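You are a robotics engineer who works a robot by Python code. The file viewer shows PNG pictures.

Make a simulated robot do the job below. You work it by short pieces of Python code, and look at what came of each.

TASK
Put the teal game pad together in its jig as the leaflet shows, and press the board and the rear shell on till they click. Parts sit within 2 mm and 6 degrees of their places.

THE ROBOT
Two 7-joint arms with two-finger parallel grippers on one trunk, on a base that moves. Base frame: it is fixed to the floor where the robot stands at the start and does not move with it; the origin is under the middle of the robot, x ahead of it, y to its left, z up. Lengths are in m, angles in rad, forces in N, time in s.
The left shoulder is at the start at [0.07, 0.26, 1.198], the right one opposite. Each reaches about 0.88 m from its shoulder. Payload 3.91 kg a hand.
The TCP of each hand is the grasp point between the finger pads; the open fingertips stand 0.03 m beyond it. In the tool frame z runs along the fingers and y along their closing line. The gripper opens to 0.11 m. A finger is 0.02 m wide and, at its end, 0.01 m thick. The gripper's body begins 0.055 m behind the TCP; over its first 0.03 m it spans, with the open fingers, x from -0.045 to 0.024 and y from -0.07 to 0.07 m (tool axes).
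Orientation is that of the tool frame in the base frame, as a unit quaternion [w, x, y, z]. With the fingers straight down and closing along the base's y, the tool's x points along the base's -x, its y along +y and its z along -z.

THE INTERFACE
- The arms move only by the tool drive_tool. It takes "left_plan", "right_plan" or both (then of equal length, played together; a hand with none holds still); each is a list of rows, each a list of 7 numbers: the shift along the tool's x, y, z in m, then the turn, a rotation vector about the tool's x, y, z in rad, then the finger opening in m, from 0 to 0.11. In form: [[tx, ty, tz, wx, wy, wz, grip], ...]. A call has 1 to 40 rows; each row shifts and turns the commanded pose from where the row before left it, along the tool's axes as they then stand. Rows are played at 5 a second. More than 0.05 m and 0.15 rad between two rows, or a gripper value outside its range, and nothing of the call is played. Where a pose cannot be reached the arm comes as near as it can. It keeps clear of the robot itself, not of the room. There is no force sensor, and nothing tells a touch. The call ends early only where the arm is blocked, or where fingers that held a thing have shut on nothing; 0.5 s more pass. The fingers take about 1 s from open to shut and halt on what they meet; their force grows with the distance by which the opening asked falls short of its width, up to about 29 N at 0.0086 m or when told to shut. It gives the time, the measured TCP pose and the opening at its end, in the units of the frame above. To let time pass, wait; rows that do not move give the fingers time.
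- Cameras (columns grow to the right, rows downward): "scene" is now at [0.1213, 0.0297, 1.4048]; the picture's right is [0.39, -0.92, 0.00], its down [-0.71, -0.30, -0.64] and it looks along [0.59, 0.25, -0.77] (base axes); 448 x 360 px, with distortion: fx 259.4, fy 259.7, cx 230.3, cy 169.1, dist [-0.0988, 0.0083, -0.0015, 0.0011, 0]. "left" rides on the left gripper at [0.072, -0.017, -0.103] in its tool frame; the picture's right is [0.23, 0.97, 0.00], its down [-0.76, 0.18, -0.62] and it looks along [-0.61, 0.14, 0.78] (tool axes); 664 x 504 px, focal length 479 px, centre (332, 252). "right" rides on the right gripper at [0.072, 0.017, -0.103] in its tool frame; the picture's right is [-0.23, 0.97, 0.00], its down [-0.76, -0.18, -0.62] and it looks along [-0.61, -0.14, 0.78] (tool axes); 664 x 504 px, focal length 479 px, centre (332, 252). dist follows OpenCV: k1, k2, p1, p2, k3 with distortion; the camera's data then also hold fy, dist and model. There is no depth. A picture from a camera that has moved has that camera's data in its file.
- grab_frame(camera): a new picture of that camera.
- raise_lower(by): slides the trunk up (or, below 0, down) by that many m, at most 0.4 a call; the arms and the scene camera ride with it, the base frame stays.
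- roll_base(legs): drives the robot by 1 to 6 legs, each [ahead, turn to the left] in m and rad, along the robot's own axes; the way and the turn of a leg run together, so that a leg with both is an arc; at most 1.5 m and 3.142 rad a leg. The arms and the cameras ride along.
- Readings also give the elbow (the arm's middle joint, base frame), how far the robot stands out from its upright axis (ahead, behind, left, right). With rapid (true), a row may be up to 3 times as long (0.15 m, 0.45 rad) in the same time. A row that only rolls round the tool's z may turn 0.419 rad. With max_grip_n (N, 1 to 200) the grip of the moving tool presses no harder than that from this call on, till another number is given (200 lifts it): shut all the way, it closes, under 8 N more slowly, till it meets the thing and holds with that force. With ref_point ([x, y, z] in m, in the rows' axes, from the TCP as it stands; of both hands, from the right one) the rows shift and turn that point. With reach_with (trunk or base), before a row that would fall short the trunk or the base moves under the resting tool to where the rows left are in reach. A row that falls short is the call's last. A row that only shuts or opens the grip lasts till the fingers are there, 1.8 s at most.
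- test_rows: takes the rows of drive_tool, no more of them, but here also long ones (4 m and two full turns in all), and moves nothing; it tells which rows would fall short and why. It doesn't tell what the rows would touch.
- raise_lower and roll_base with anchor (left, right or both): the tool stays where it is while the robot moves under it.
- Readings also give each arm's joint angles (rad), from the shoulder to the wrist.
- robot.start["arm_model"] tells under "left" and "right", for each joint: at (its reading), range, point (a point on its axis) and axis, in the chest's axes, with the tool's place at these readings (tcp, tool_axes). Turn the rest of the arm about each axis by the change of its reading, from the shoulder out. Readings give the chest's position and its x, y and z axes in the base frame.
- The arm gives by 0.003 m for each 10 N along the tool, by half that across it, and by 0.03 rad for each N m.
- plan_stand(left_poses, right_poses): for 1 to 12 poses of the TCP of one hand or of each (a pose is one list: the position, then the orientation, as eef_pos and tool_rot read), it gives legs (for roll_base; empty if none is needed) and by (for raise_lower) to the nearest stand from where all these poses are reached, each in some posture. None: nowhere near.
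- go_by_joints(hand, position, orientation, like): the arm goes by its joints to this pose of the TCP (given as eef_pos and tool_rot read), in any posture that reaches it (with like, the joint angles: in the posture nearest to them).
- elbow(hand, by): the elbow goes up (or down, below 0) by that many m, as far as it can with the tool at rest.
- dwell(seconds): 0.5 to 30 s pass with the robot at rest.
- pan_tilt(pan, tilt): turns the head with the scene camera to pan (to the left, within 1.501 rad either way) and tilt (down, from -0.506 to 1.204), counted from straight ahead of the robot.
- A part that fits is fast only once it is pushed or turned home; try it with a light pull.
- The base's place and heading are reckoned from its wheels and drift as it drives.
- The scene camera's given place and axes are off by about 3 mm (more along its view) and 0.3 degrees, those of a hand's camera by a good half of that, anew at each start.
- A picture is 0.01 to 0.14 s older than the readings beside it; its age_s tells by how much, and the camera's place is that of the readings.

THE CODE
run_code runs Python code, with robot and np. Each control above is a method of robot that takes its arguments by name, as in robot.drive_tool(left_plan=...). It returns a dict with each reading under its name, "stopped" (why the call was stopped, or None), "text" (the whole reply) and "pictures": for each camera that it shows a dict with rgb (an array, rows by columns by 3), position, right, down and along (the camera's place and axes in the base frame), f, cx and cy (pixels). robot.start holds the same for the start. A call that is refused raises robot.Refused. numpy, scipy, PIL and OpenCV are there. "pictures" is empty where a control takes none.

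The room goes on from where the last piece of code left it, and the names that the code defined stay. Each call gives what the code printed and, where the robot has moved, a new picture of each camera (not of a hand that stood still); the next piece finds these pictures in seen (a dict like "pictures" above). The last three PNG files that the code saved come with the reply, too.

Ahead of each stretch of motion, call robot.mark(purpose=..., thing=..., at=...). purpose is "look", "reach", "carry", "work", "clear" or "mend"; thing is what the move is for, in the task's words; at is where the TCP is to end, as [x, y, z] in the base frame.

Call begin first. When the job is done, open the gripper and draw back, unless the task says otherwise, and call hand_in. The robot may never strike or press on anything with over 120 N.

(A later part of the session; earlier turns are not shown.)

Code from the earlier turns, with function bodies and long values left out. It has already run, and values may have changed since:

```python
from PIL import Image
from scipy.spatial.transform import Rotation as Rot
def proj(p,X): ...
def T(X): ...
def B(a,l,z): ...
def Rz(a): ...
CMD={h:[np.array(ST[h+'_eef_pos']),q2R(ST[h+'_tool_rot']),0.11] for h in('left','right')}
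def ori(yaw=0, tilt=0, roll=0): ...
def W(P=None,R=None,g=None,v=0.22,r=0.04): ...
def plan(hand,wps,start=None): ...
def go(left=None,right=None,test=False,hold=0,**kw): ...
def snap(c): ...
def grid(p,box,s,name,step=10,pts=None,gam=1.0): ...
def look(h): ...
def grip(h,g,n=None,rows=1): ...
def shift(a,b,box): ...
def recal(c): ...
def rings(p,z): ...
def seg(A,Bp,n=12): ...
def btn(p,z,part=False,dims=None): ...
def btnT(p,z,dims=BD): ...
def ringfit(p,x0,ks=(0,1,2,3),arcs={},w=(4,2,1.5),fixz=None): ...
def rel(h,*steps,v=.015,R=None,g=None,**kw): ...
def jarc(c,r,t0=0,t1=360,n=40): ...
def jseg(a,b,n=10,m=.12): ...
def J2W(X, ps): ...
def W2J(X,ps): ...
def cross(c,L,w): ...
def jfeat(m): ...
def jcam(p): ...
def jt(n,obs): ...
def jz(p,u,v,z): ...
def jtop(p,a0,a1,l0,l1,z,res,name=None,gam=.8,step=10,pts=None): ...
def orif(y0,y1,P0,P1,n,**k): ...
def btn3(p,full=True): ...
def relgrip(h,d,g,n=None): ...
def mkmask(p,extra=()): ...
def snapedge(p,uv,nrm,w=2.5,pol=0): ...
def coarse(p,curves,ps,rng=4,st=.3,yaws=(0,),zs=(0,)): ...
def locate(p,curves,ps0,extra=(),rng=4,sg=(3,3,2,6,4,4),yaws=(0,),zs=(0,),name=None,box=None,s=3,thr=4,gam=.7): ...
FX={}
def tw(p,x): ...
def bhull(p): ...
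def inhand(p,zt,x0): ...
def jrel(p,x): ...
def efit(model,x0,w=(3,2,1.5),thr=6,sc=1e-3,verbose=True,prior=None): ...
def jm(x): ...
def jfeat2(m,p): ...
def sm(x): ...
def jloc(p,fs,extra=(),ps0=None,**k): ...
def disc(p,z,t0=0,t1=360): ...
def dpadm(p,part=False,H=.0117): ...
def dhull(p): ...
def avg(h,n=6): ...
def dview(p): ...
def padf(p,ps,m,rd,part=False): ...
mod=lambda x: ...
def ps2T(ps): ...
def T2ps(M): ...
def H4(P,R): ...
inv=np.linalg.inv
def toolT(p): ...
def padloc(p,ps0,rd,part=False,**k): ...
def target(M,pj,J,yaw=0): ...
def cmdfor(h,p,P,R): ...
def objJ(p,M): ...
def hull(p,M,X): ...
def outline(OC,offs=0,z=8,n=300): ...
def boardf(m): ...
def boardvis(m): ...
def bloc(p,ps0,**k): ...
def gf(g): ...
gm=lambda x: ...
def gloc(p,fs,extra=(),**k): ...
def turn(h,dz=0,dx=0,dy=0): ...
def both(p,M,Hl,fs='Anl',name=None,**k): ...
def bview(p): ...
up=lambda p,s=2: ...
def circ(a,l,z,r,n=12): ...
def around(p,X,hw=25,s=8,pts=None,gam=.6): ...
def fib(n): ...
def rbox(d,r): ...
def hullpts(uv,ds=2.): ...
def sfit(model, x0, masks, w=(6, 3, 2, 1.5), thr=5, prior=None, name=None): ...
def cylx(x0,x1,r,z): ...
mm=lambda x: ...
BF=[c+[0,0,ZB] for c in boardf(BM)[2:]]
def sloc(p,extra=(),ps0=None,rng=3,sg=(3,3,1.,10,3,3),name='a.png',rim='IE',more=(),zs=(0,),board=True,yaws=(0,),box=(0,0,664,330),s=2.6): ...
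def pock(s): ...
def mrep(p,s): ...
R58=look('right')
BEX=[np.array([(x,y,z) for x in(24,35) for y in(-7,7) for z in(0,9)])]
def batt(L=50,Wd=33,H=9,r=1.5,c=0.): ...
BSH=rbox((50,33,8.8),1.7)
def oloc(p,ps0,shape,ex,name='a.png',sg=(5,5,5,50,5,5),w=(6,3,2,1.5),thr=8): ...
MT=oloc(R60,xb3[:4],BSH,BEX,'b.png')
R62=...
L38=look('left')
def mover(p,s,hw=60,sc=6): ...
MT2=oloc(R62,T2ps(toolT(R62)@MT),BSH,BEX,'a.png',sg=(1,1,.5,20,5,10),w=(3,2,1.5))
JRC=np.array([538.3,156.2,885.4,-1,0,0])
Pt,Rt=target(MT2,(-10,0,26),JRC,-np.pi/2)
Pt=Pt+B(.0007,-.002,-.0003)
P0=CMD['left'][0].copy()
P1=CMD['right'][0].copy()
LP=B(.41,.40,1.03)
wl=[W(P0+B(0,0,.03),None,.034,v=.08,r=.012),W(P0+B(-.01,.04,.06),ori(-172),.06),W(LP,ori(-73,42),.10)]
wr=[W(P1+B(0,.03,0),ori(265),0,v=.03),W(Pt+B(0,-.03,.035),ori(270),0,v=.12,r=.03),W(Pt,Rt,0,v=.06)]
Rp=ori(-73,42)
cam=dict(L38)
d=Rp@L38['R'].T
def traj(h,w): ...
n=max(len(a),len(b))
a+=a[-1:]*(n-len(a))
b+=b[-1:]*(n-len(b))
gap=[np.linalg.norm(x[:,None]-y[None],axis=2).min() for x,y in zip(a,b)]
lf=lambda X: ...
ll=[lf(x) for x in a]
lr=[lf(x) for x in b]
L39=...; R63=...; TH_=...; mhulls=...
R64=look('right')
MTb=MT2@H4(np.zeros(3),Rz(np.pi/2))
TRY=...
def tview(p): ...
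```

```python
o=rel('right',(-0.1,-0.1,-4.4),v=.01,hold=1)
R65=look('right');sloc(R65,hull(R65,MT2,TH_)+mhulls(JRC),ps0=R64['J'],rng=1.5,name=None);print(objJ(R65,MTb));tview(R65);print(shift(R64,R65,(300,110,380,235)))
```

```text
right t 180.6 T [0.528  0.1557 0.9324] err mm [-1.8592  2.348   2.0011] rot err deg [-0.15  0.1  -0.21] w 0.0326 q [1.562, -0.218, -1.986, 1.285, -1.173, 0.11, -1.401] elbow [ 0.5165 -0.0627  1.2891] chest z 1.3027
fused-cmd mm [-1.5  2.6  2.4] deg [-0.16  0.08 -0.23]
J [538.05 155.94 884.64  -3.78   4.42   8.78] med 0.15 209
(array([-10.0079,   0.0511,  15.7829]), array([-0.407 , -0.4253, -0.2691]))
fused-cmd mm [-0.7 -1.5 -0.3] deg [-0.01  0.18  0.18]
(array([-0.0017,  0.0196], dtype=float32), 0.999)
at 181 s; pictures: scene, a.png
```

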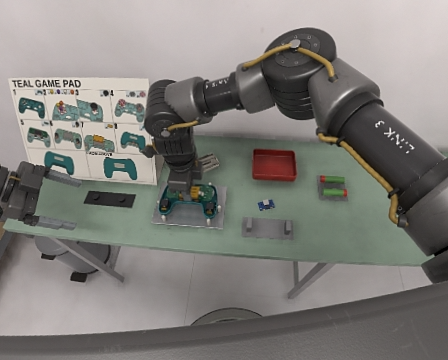

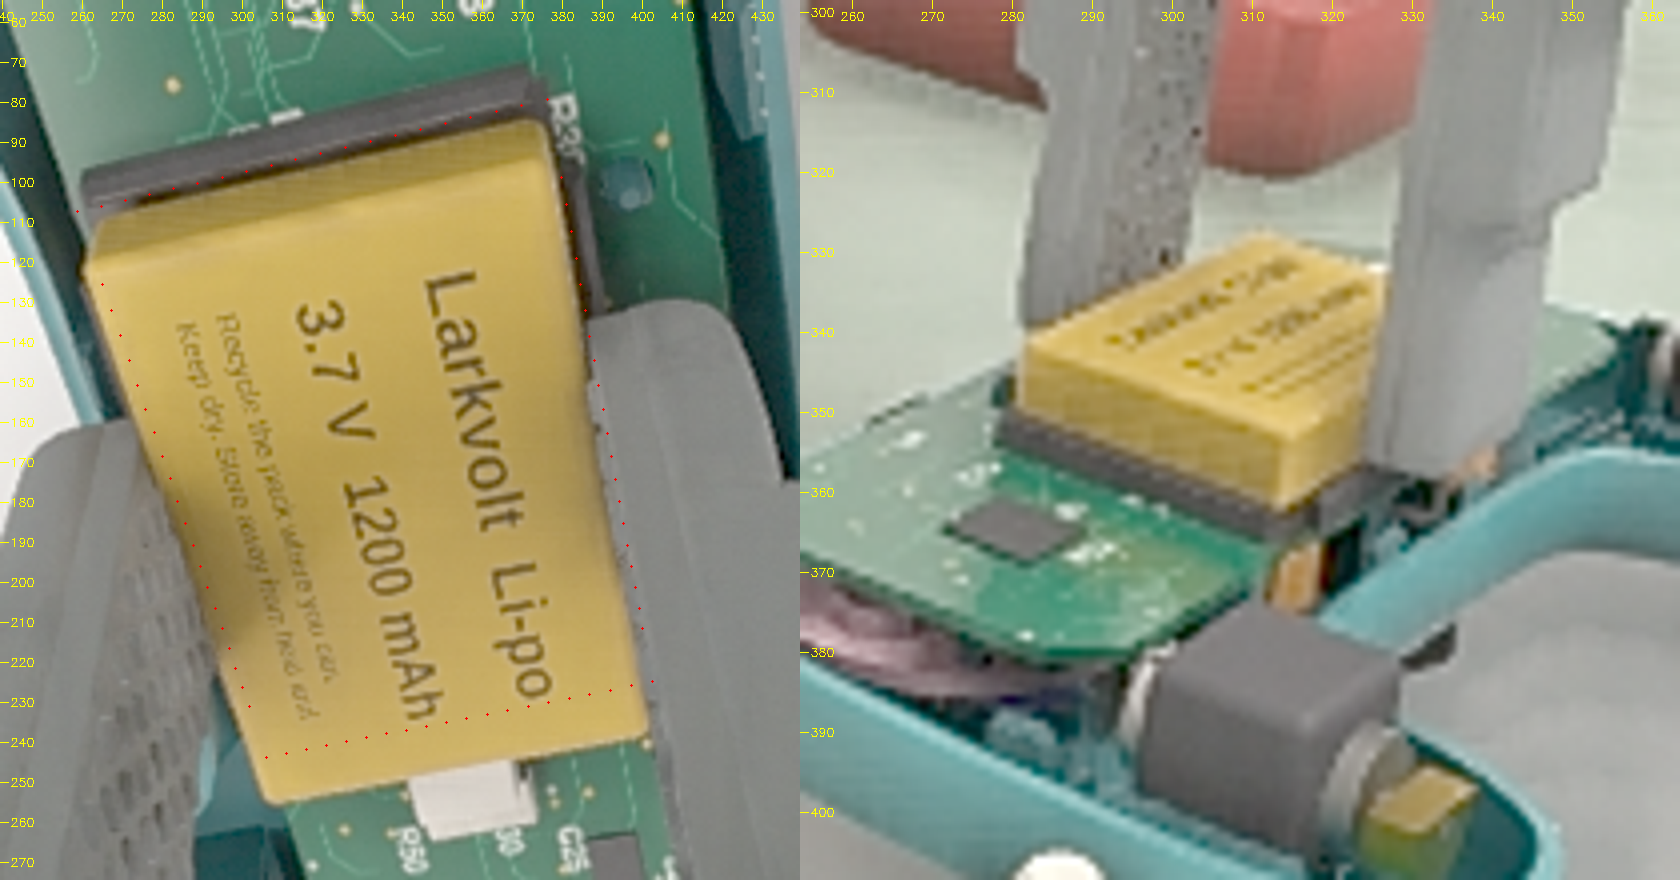

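```python
o=rel('right',(0,0,-1.6),v=.008,hold=1)
R66=look('right');sloc(R66,hull(R66,MT2,TH_)+mhulls(JRC),ps0=R64['J'],rng=1.5,name=None);print(objJ(R66,MTb));tview(R66);print(shift(R64,R66,(300,110,380,235)))
```

```text
right t 181.5 T [0.528  0.1557 0.9323] err mm [-1.8592  2.348   3.5011] rot err deg [-0.15  0.1  -0.21] w 0.0326 q [1.562, -0.218, -1.988, 1.283, -1.173, 0.11, -1.403] elbow [ 0.5165 -0.0627  1.2891] chest z 1.3039
fused-cmd mm [-1.5  2.6  4. ] deg [-0.14  0.06 -0.23]
J [538.03 155.99 884.66  -3.67   4.27   9.75] med 0.14 207
(array([-10.0147,   0.0317,  15.6983]), array([-0.3871, -0.5013, -0.2778]))
fused-cmd mm [-1.  -1.3  0. ] deg [0.01 0.2  0.2 ]
(array([0.0022, 0.0145], dtype=float32), 0.999)
at 182 s; pictures: scene, a.png
```

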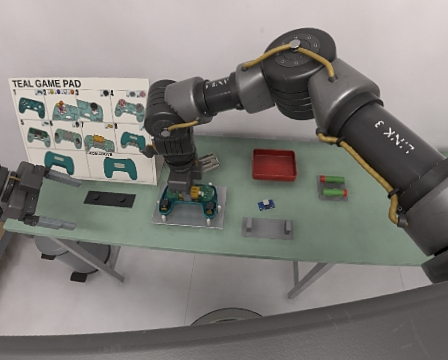

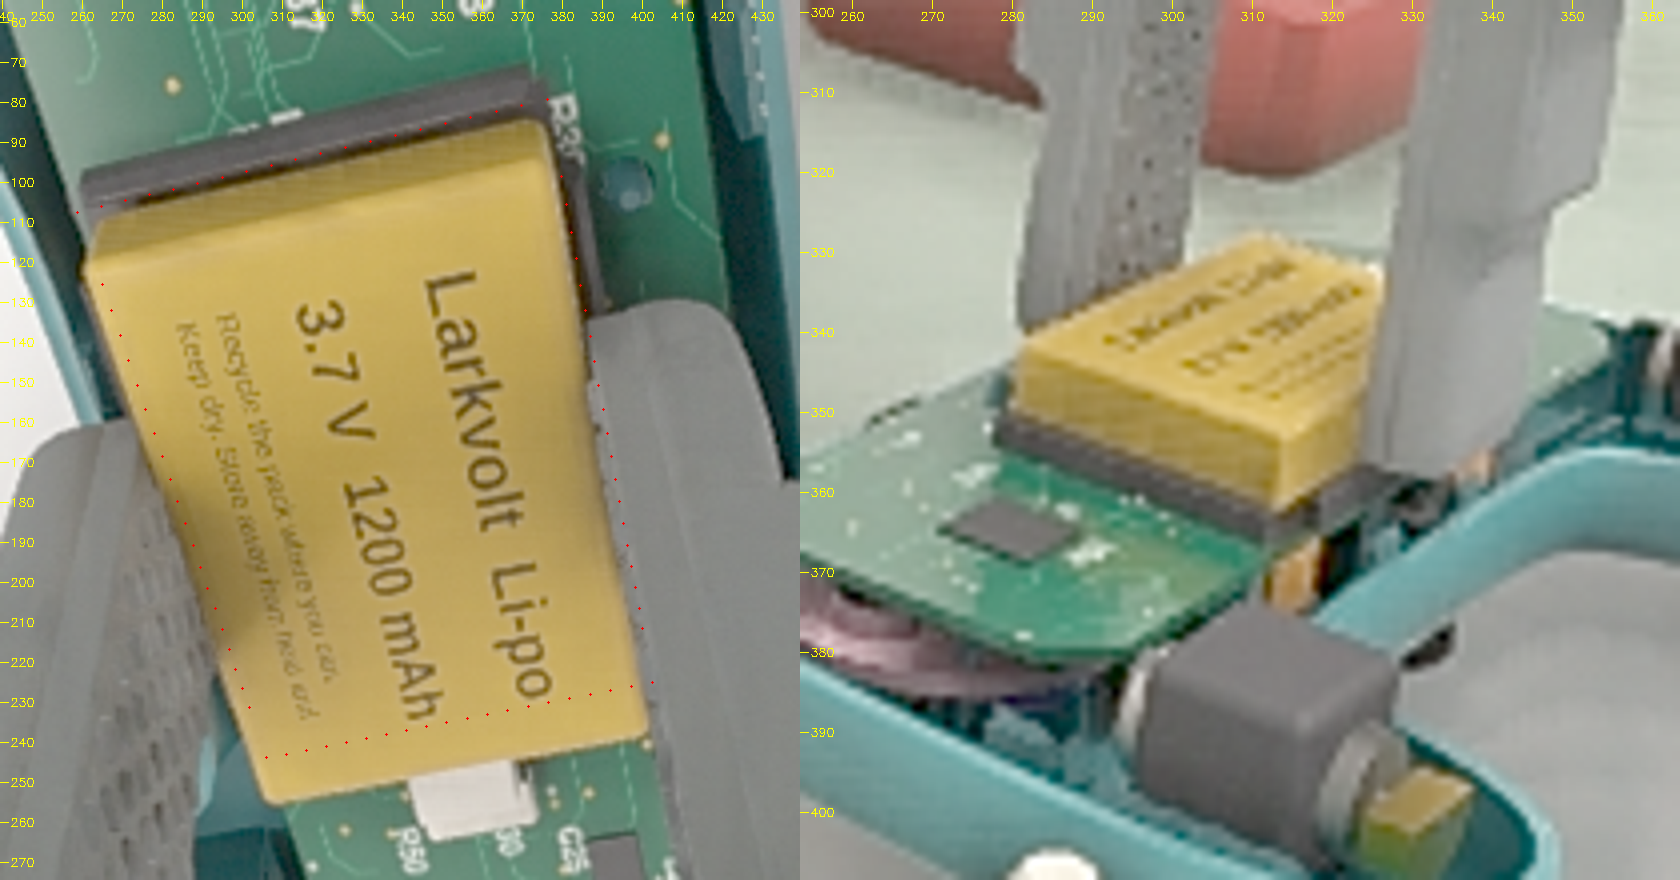

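```python
robot.mark(purpose='clear',thing='battery',at=(CMD['right'][0]+B(0,0,.04)).tolist())
o=rel('right',(0,0,2.0),v=.02)
grip('right',.046)
R67=look('right');sloc(R67,hull(R67,MT2,TH_)+mhulls(JRC),ps0=R64['J'],rng=1.5,name=None)
M=oloc(R67,T2ps(ps2T(R67['J'])@H4(np.array([-10,0,13])*1e-3,Rz(-np.pi/2))),BSH,BEX,'b.png',sg=(2,2,3,30,30,30),w=(4,3,2,1.5),thr=15)
print(objJ(R67,M@H4(np.zeros(3),Rz(np.pi/2))));tview(R67)
```

```text
right t 182.1 T [0.528  0.1557 0.9324] err mm [-1.8592  2.348   1.6011] rot err deg [-0.15  0.1  -0.21] w 0.0326 q [1.562, -0.218, -1.986, 1.285, -1.173, 0.11, -1.401] elbow [ 0.5165 -0.0627  1.2891] chest z 1.3037
right t 182.7 T [0.5296 0.156  0.9311] err mm [-0.1961  2.7001  0.3011] rot err deg [-0.31  0.12 -0.21] w 0.0462 q [1.562, -0.22, -1.988, 1.283, -1.173, 0.108, -1.401] elbow [ 0.5144 -0.0606  1.2833] chest z 1.3029
fused-cmd mm [-0.4  2.5  1.4] deg [-0.25  0.16 -0.24]
J [539.22 155.78 885.13  -3.21   3.51   9.08] med 0.15 227
fit [ -0.58   0.08   0.96  -1.96  12.   -16.7 ] n 223 med 0.11
pose [  529.4   156.3   899.2 -1575.9    -8.1   -12.7] in tool [ 0.7414  0.113  32.9975] axis [ 0.0074 -0.006  -1.    ] x [-1.      0.0044 -0.0074]
(array([-9.9182,  0.5774, 13.963 ]), array([-0.9566, -0.6876, -0.1126]))
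fused-cmd mm [-0.5 -1.  -0.2] deg [-0.    0.22  0.2 ]
at 183 s; pictures: scene, right, b.png, a.png
```

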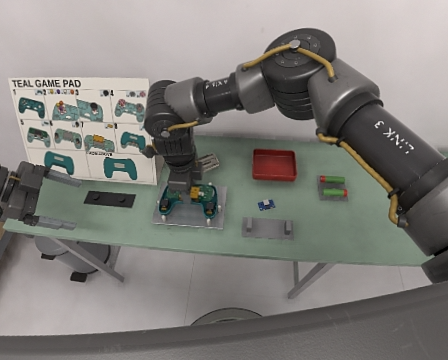

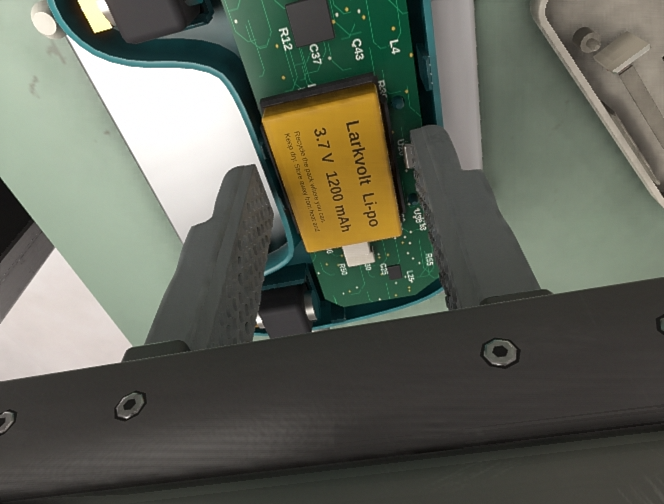

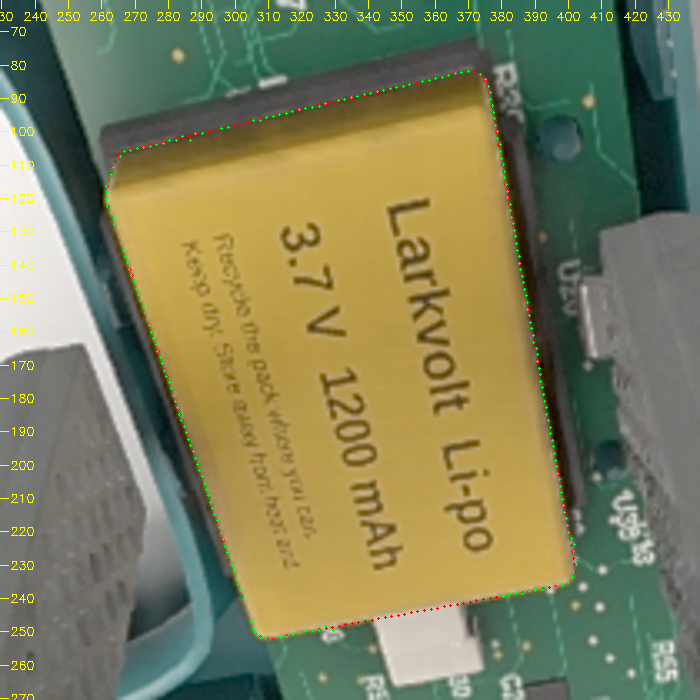

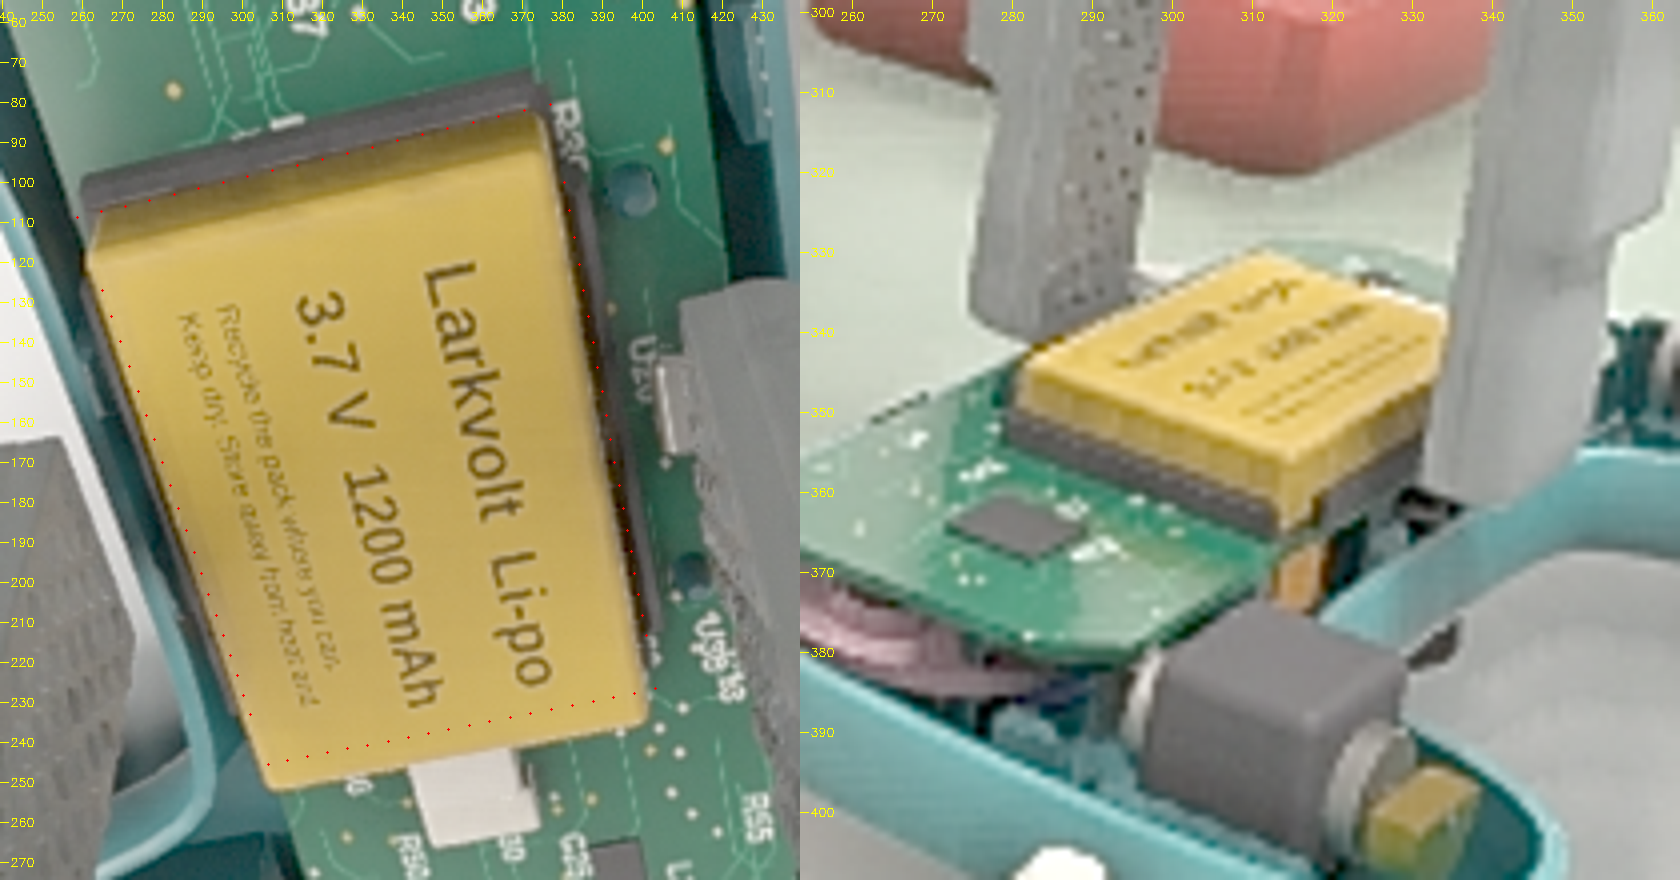

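```python
S10=snap('scene')
E0=np.vstack(FX['E'])*[1,1,0]
ps=[672,-503,860.5,np.pi*1e3-15,0,0]
a=grid(R58,(0,160,360,380),4,None,20,pts=[proj(R58,J2W(E0,ps)),proj(R58,J2W(E0+[0,0,14],ps))],gam=.6)
Image.fromarray(a).save('a.png')
grid(L39['rgb'][::-1,::-1],(664-320,504-310,664-130,504-190),8,'b.png',gam=.7)
```

```text
at 183 s; pictures: a.png, b.png
```

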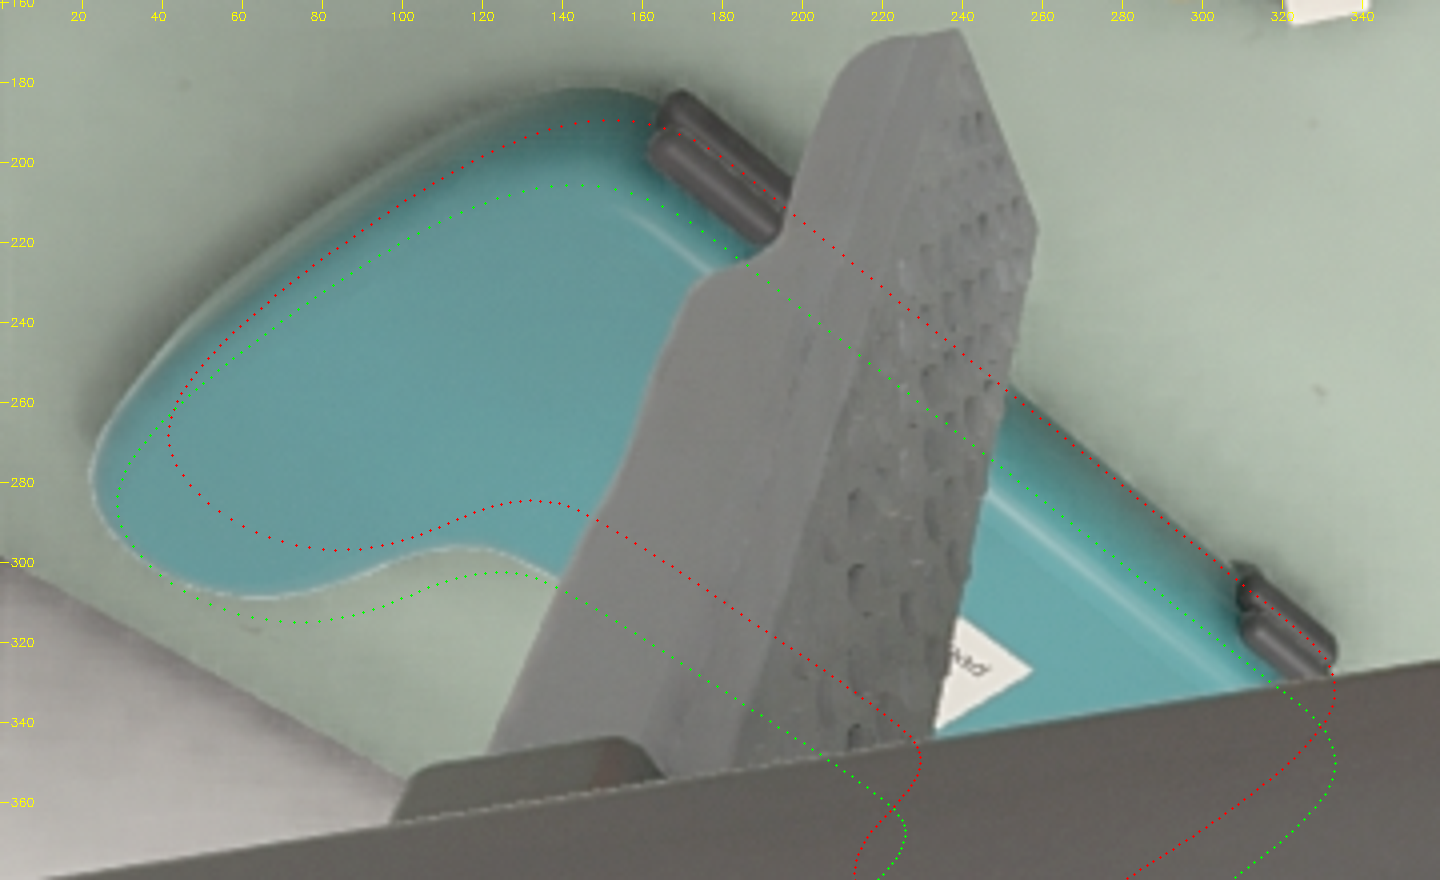

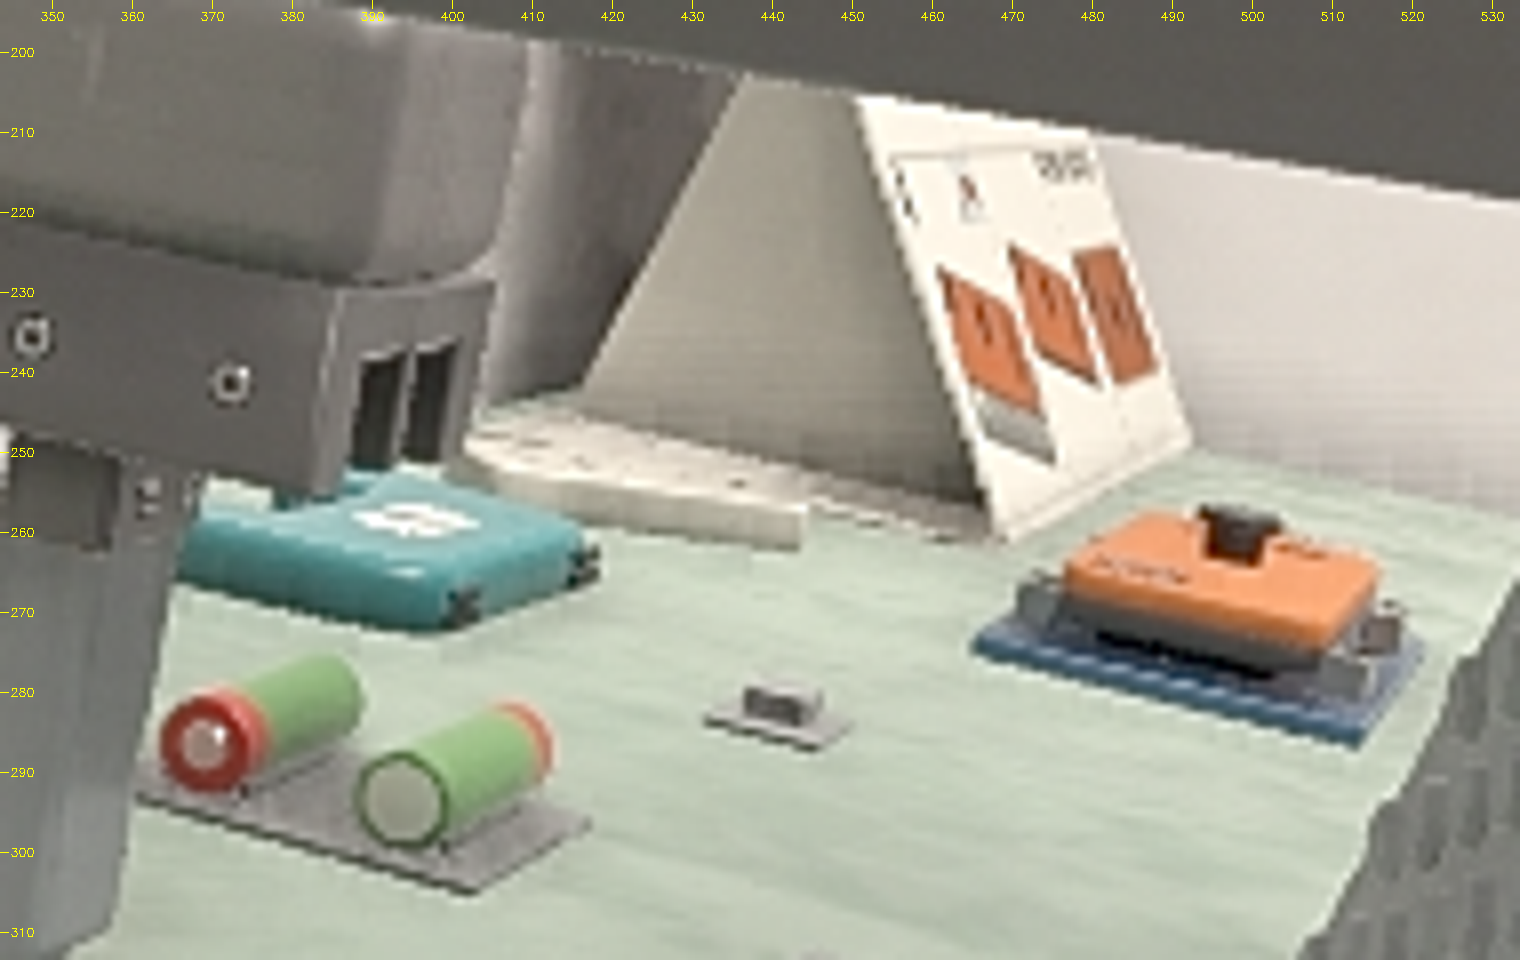

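```python
EC=np.vstack([FX['E'][0],FX['E'][1][::-1][1:-1]])[:,:2]
t_=np.roll(EC,-1,0)-np.roll(EC,1,0);EN=np.stack([t_[:,1],-t_[:,0]],1);EN/=np.linalg.norm(EN,axis=1)[:,None]
if EN[0,0]<0:EN=-EN
print(EC[0],EN[0],EC[159],EN[159])
RS=[20.,6.,0.]
def rsil(p,ps,H,r,off=0):
    C=np.ravel(W2J(p['position'],ps));cen=np.c_[EC+EN*(off-r),np.full(len(EC),H-r)]
    u=((C-cen)[:,:2]*EN).sum(1);w=C[2]-cen[:,2];D=np.hypot(u,w);th=np.arctan2(w,u)-np.arccos(np.clip(r/D,-1,1))
    X=cen+np.c_[EN*(r*np.cos(th))[:,None],r*np.sin(th)];low=th<0
    X[low]=np.c_[EC+EN*off,np.zeros(len(EC))][low]
    return X
TRG=[np.array([(a,s*l,z) for a in(23,32) for l in(38,64) for z in(0,17)]) for s in(1,-1)]
def rloc(p,ps0,extra=(),rng=4,yaws=(0,),sg=(5,5,1,30,3,3),name='a.png',shape=False,thr=6,box=(0,0,664,380),s=2.5):
    ps0=np.r_[ps0,np.zeros(6-len(ps0))];q=dict(p);q['mask']=mkmask(p,list(extra)+[J2W(t,ps0) for t in TRG])
    x0=coarse(q,[rsil(p,ps0,*RS)],ps0,rng,st=max(.3,rng/12),yaws=yaws) if rng else ps0
    q['mask']=mkmask(p,list(extra)+[J2W(t,x0) for t in TRG]);T0=ps2T(x0)
    f=lambda x:T2ps(T0@H4(np.array(x[:3])*1e-3,Rot.from_rotvec(np.array([x[4],x[5],x[3]])*1e-3).as_matrix()))
    sh=lambda x:np.array(RS)+x[6:9]
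    sgs=np.r_[sg,(5,3,.3) if shape else (.01,.01,.01)]
    x=efit(lambda x:[(q,J2W(rsil(p,f(x),*sh(x)),f(x)))],np.zeros(9),w=(3,2,1.5),thr=thr,sc=1,prior=lambda y:y/sgs*.4,verbose=False)
    p['O']=f(x);M=inv(toolT(p))@ps2T(p['O']);print('pose',p['O'].round(1),'shape',sh(x).round(2),'med',efit.med,efit.n,'in tool',M[:3,3]*1e3,'axis',M[:3,2],'x',M[:3,0])
    if name:
        uv=proj(p,J2W(rsil(p,f(x),*sh(x)),f(x)));u=np.clip(uv.round().astype(int),0,[663,503]);grid(p,box,s,name,20,pts=[uv[q['mask'][u[:,1],u[:,0]]==0]],gam=.6)
    return M
M=rloc(R58,[671,-508,860.5,np.pi*1e3-15],rng=5,yaws=(-20,-10,0,10,20),shape=True,box=(0,160,360,380),s=4)
```

```text
[24.9437  0.    ] [ 1. -0.] [-34.9354  -0.    ] [-1. -0.]
pose [ 670.5 -507.4  860.9 3113.1    0.3    2.8] shape [18.66  8.44 -0.03] med 0.11 118 in tool [-85.9026 -81.753   92.8206] axis [-0.0023  0.0014 -1.    ] x [0.438  0.899  0.0003]
at 183 s; pictures: a.png
```

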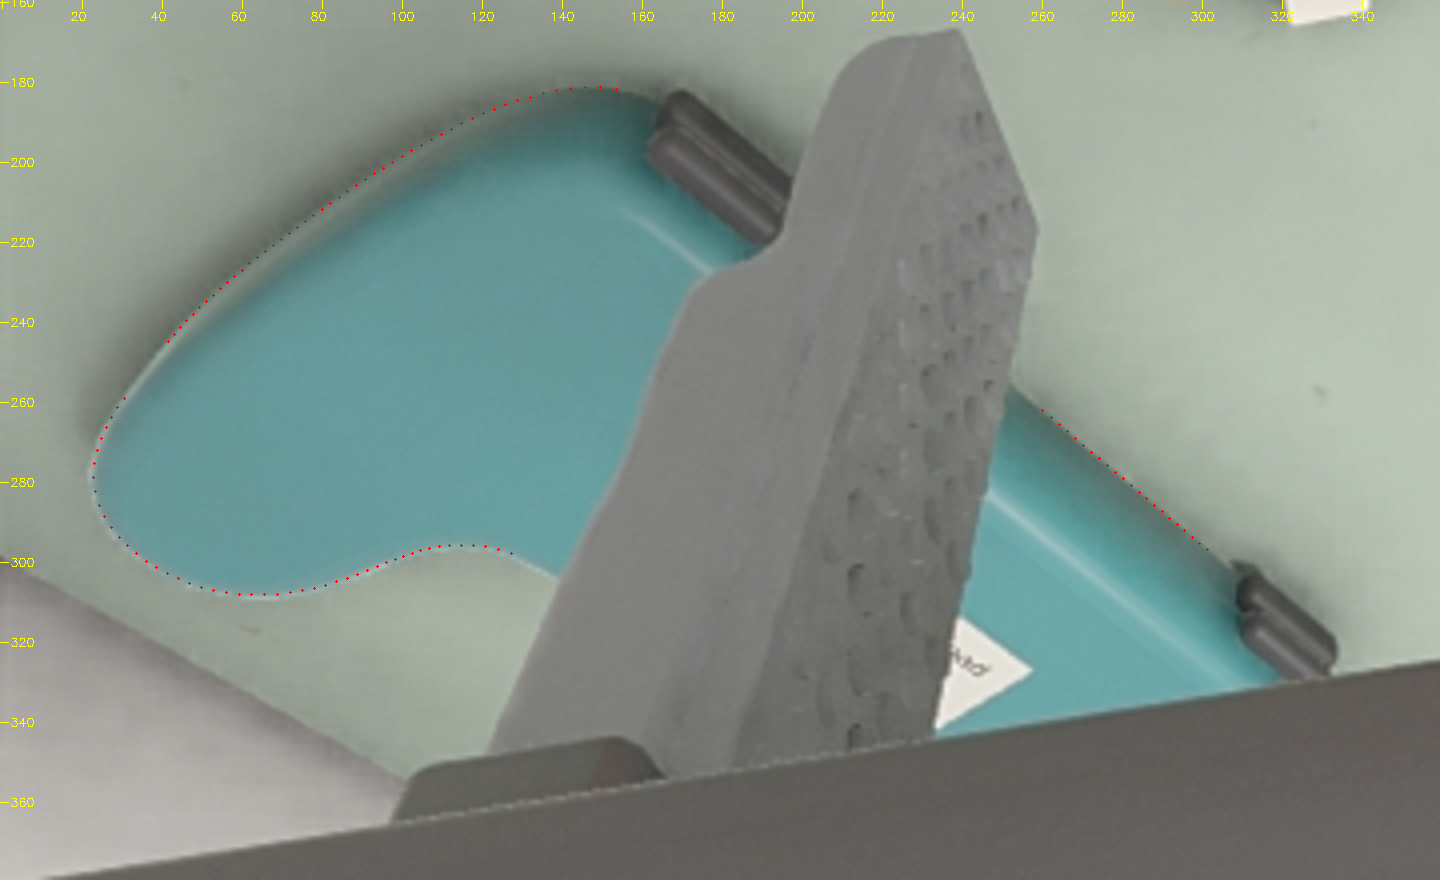

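```python
RS=[18.7,8.3,0.]
P0=CMD['right'][0].copy();Ps=B(.6755+.0012,-.5075-.0022,.930)
wr=[W(P0+B(0,0,.03),None,.046,v=.08,r=.012),W(P0+B(.005,-.05,.065),ori(270),.06),W(B(.665,-.44,.995),ori(268.4),.082),W(Ps+B(0,0,.025),ori(268.4),.082,v=.15,r=.015),W(Ps,ori(268.4),.082,v=.08)]
o=go(right=wr+[W(Ps-B(0,0,.037))],test=True)
if 'every row' in o['text']:
    robot.mark(purpose='reach',thing='rear shell',at=(Ps-B(0,0,.037)).tolist())
    o=go(right=wr);R68=look('right');M=rloc(R68,R58['O'][:4],rng=5,yaws=(-10,0,10),shape=True)
    L40=look('left');grid(L40['rgb'][::-1,::-1],(664-440,504-200,664-245,504-55),8,'b.png',gam=.55)
```

```text
22 rows: every row is in reach
right t 187.3 T [ 0.6744 -0.5073  0.9289] err mm [-2.3365  2.3524 -1.1   ] rot err deg [0.25 0.04 0.11] w 0.0824 q [1.634, 1.028, -2.208, 1.126, -1.044, 0.274, -2.752] elbow [ 0.4584 -0.5008  1.2967] chest z 1.3026
fused-cmd mm [-2.5  2.9 -0.2] deg [ 0.28 -0.02  0.17]
pose [ 672.3 -505.9  859.7 3115.1   -3.7   -3. ] shape [17.49  6.2   0.34] med 0.14 146 in tool [ 0.4443 -1.9595 70.1642] axis [ 0.0029 -0.0021 -1.    ] x [ 0.0015 -1.      0.0021]
fused-cmd mm [ 0.1 -1.  -0.1] deg [-0.04  0.2   0.16]
at 187 s; pictures: scene, right, a.png, b.png
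```

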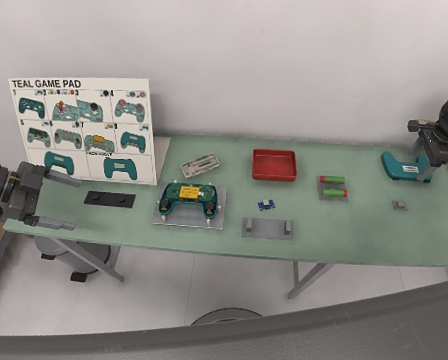

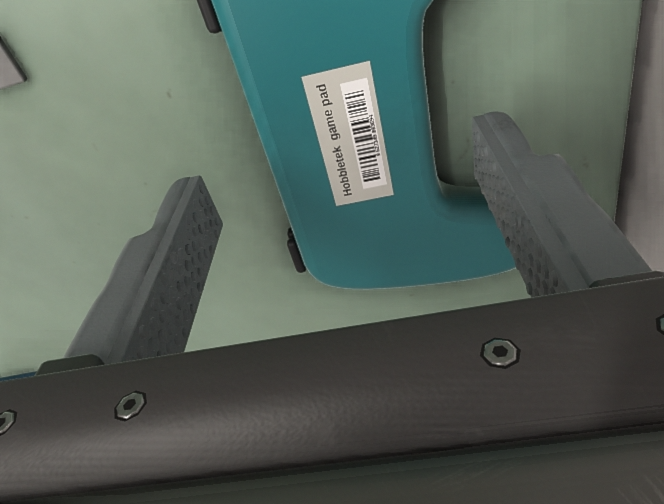

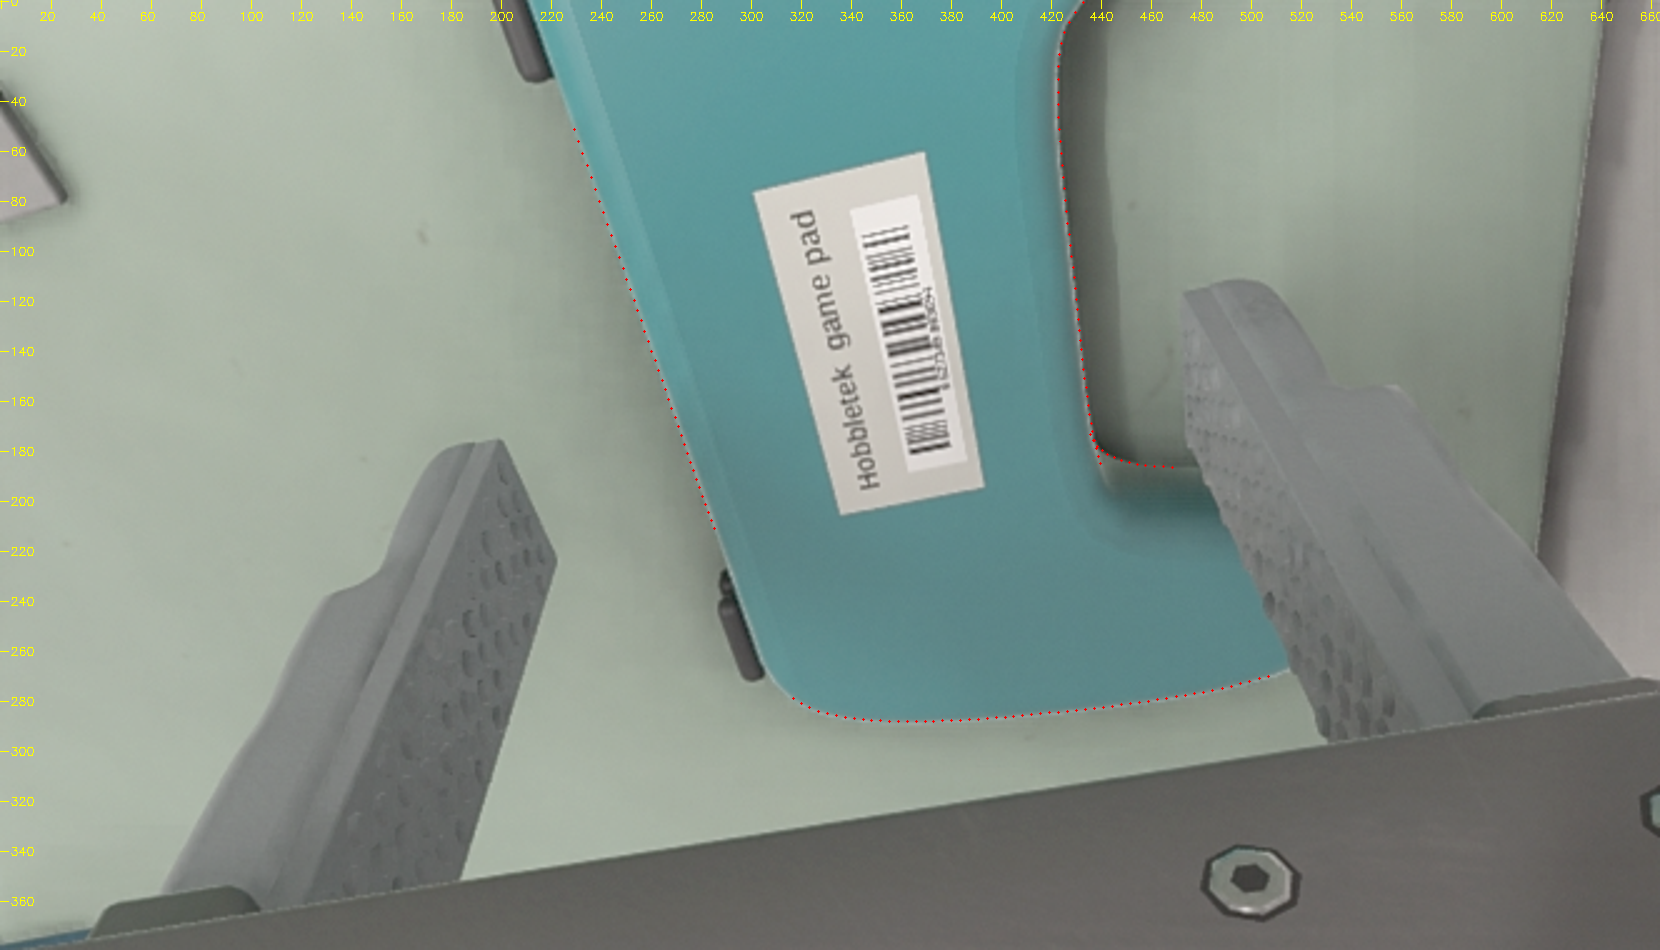

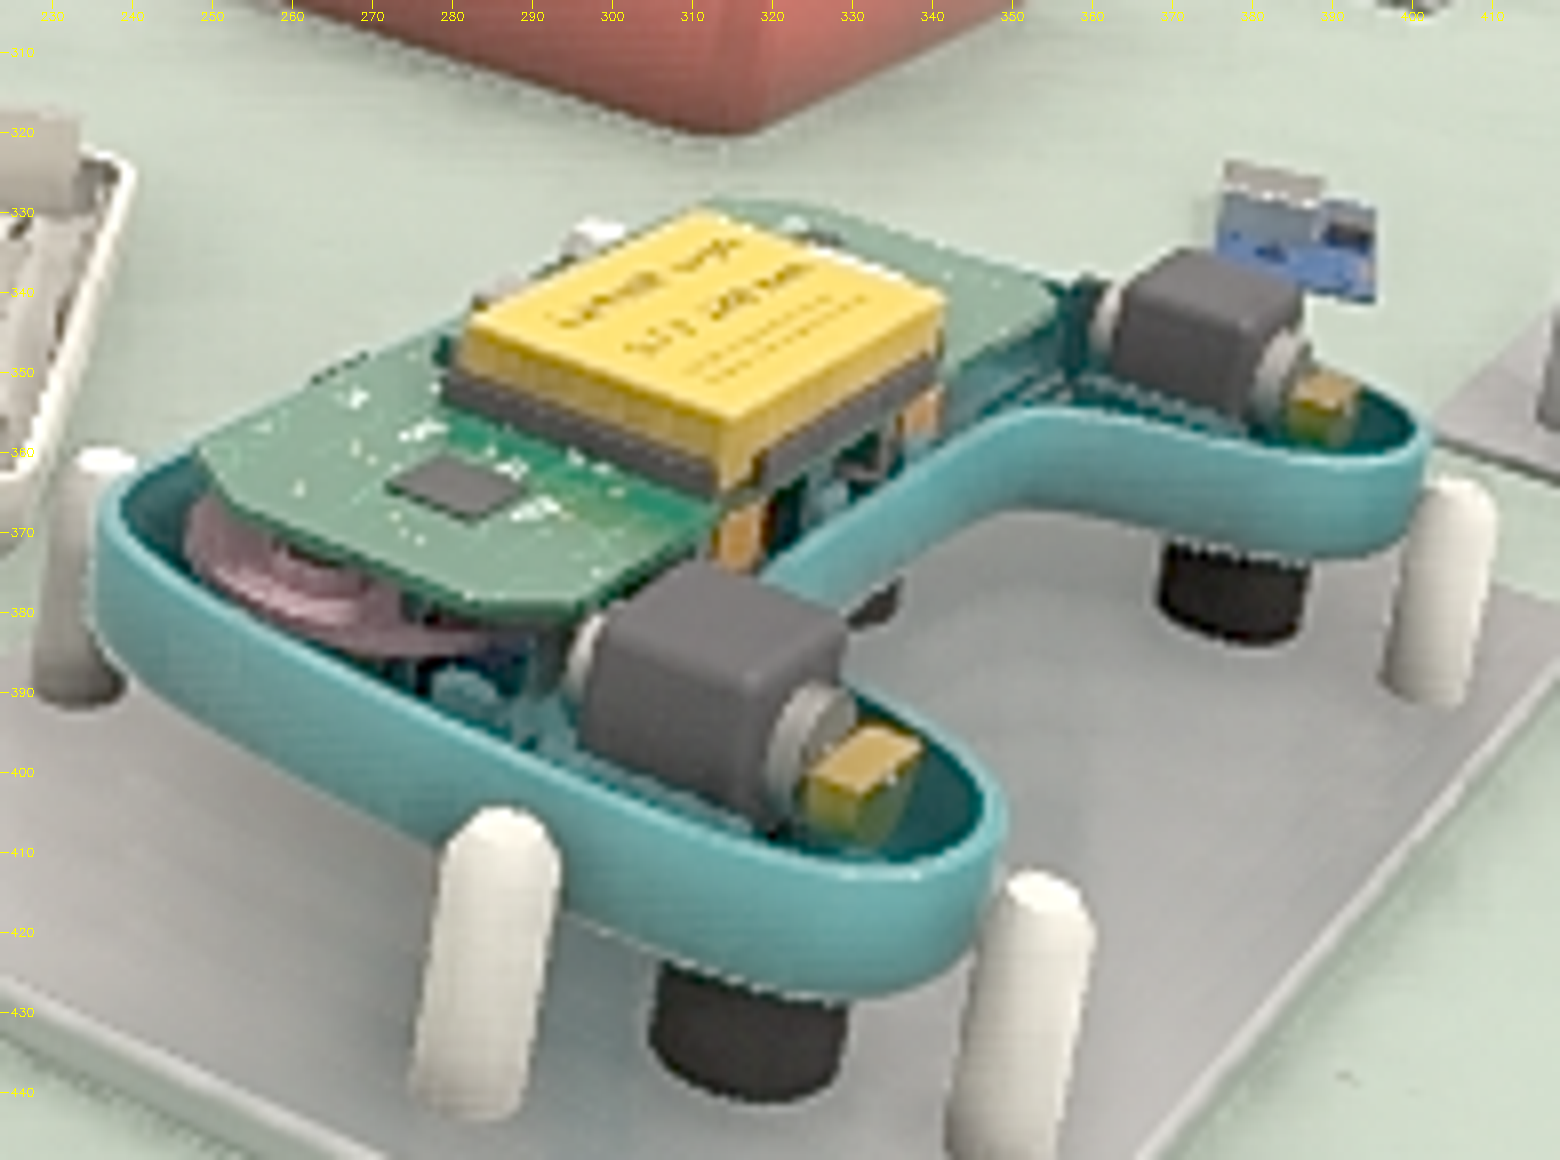

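```python
bh=lambda J:[J2W([(-10+x,y,z) for x in(-17,17) for y in(-26,26) for z in(12,22)],J)]
sloc(L40,mhulls(JRC)+bh(JRC),ps0=JRC,rng=5,zs=(-2,-1,0,1,2),name=None,sg=(3,3,3,6,3,3))
J=L40['J'];P=[hullpts(proj(L40,J2W(rbox((33,50,8.8),1.7)+[-10,0,13.2],J)),1.5)]+[hullpts(proj(L40,J2W(rbox((18,20,20),3)+[-46,s*61,.3],J)),1.5) for s in(1,-1)]+[proj(L40,J2W(np.vstack(FX['E']+BF),J))]
grid(L40['rgb'][::-1,::-1],(664-440,504-190,664-255,504-70),9,'b.png',gam=.55,pts=[[663,503]-p for p in P])
P0=CMD['right'][0].copy()
o=go(right=[W(P0+B(.003,.0003,-.015),v=.05,r=.005),W(P0+B(.003,.0003,-.0375),v=.04)])
R69=look('right');M=rloc(R69,R68['O'][:4],rng=3,shape=True)
```

```text
J [539.83 155.33 884.92   0.66   3.9   -2.52] med 0.15 289
right t 188.9 T [ 0.6778 -0.5083  0.8917] err mm [-1.878  1.053 -0.8  ] rot err deg [ 0.16 -0.02  0.11] w 0.0824 q [1.524, 0.983, -2.203, 1.037, -0.958, 0.302, -2.752] elbow [ 0.4677 -0.4922  1.274 ] chest z 1.3026
fused-cmd mm [-1.6  1.6 -0.1] deg [ 0.2  -0.03  0.07]
pose [ 672.4 -506.7  859.7 3115.6   -0.3   -0.8] shape [19.86  7.02  0.13] med 0.1 106 in tool [ 0.8536 -5.6931 32.7312] axis [ 0.0029  0.0002 -1.    ] x [-0.0008 -1.     -0.0002]
at 189 s; pictures: scene, right, b.png, a.png
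```

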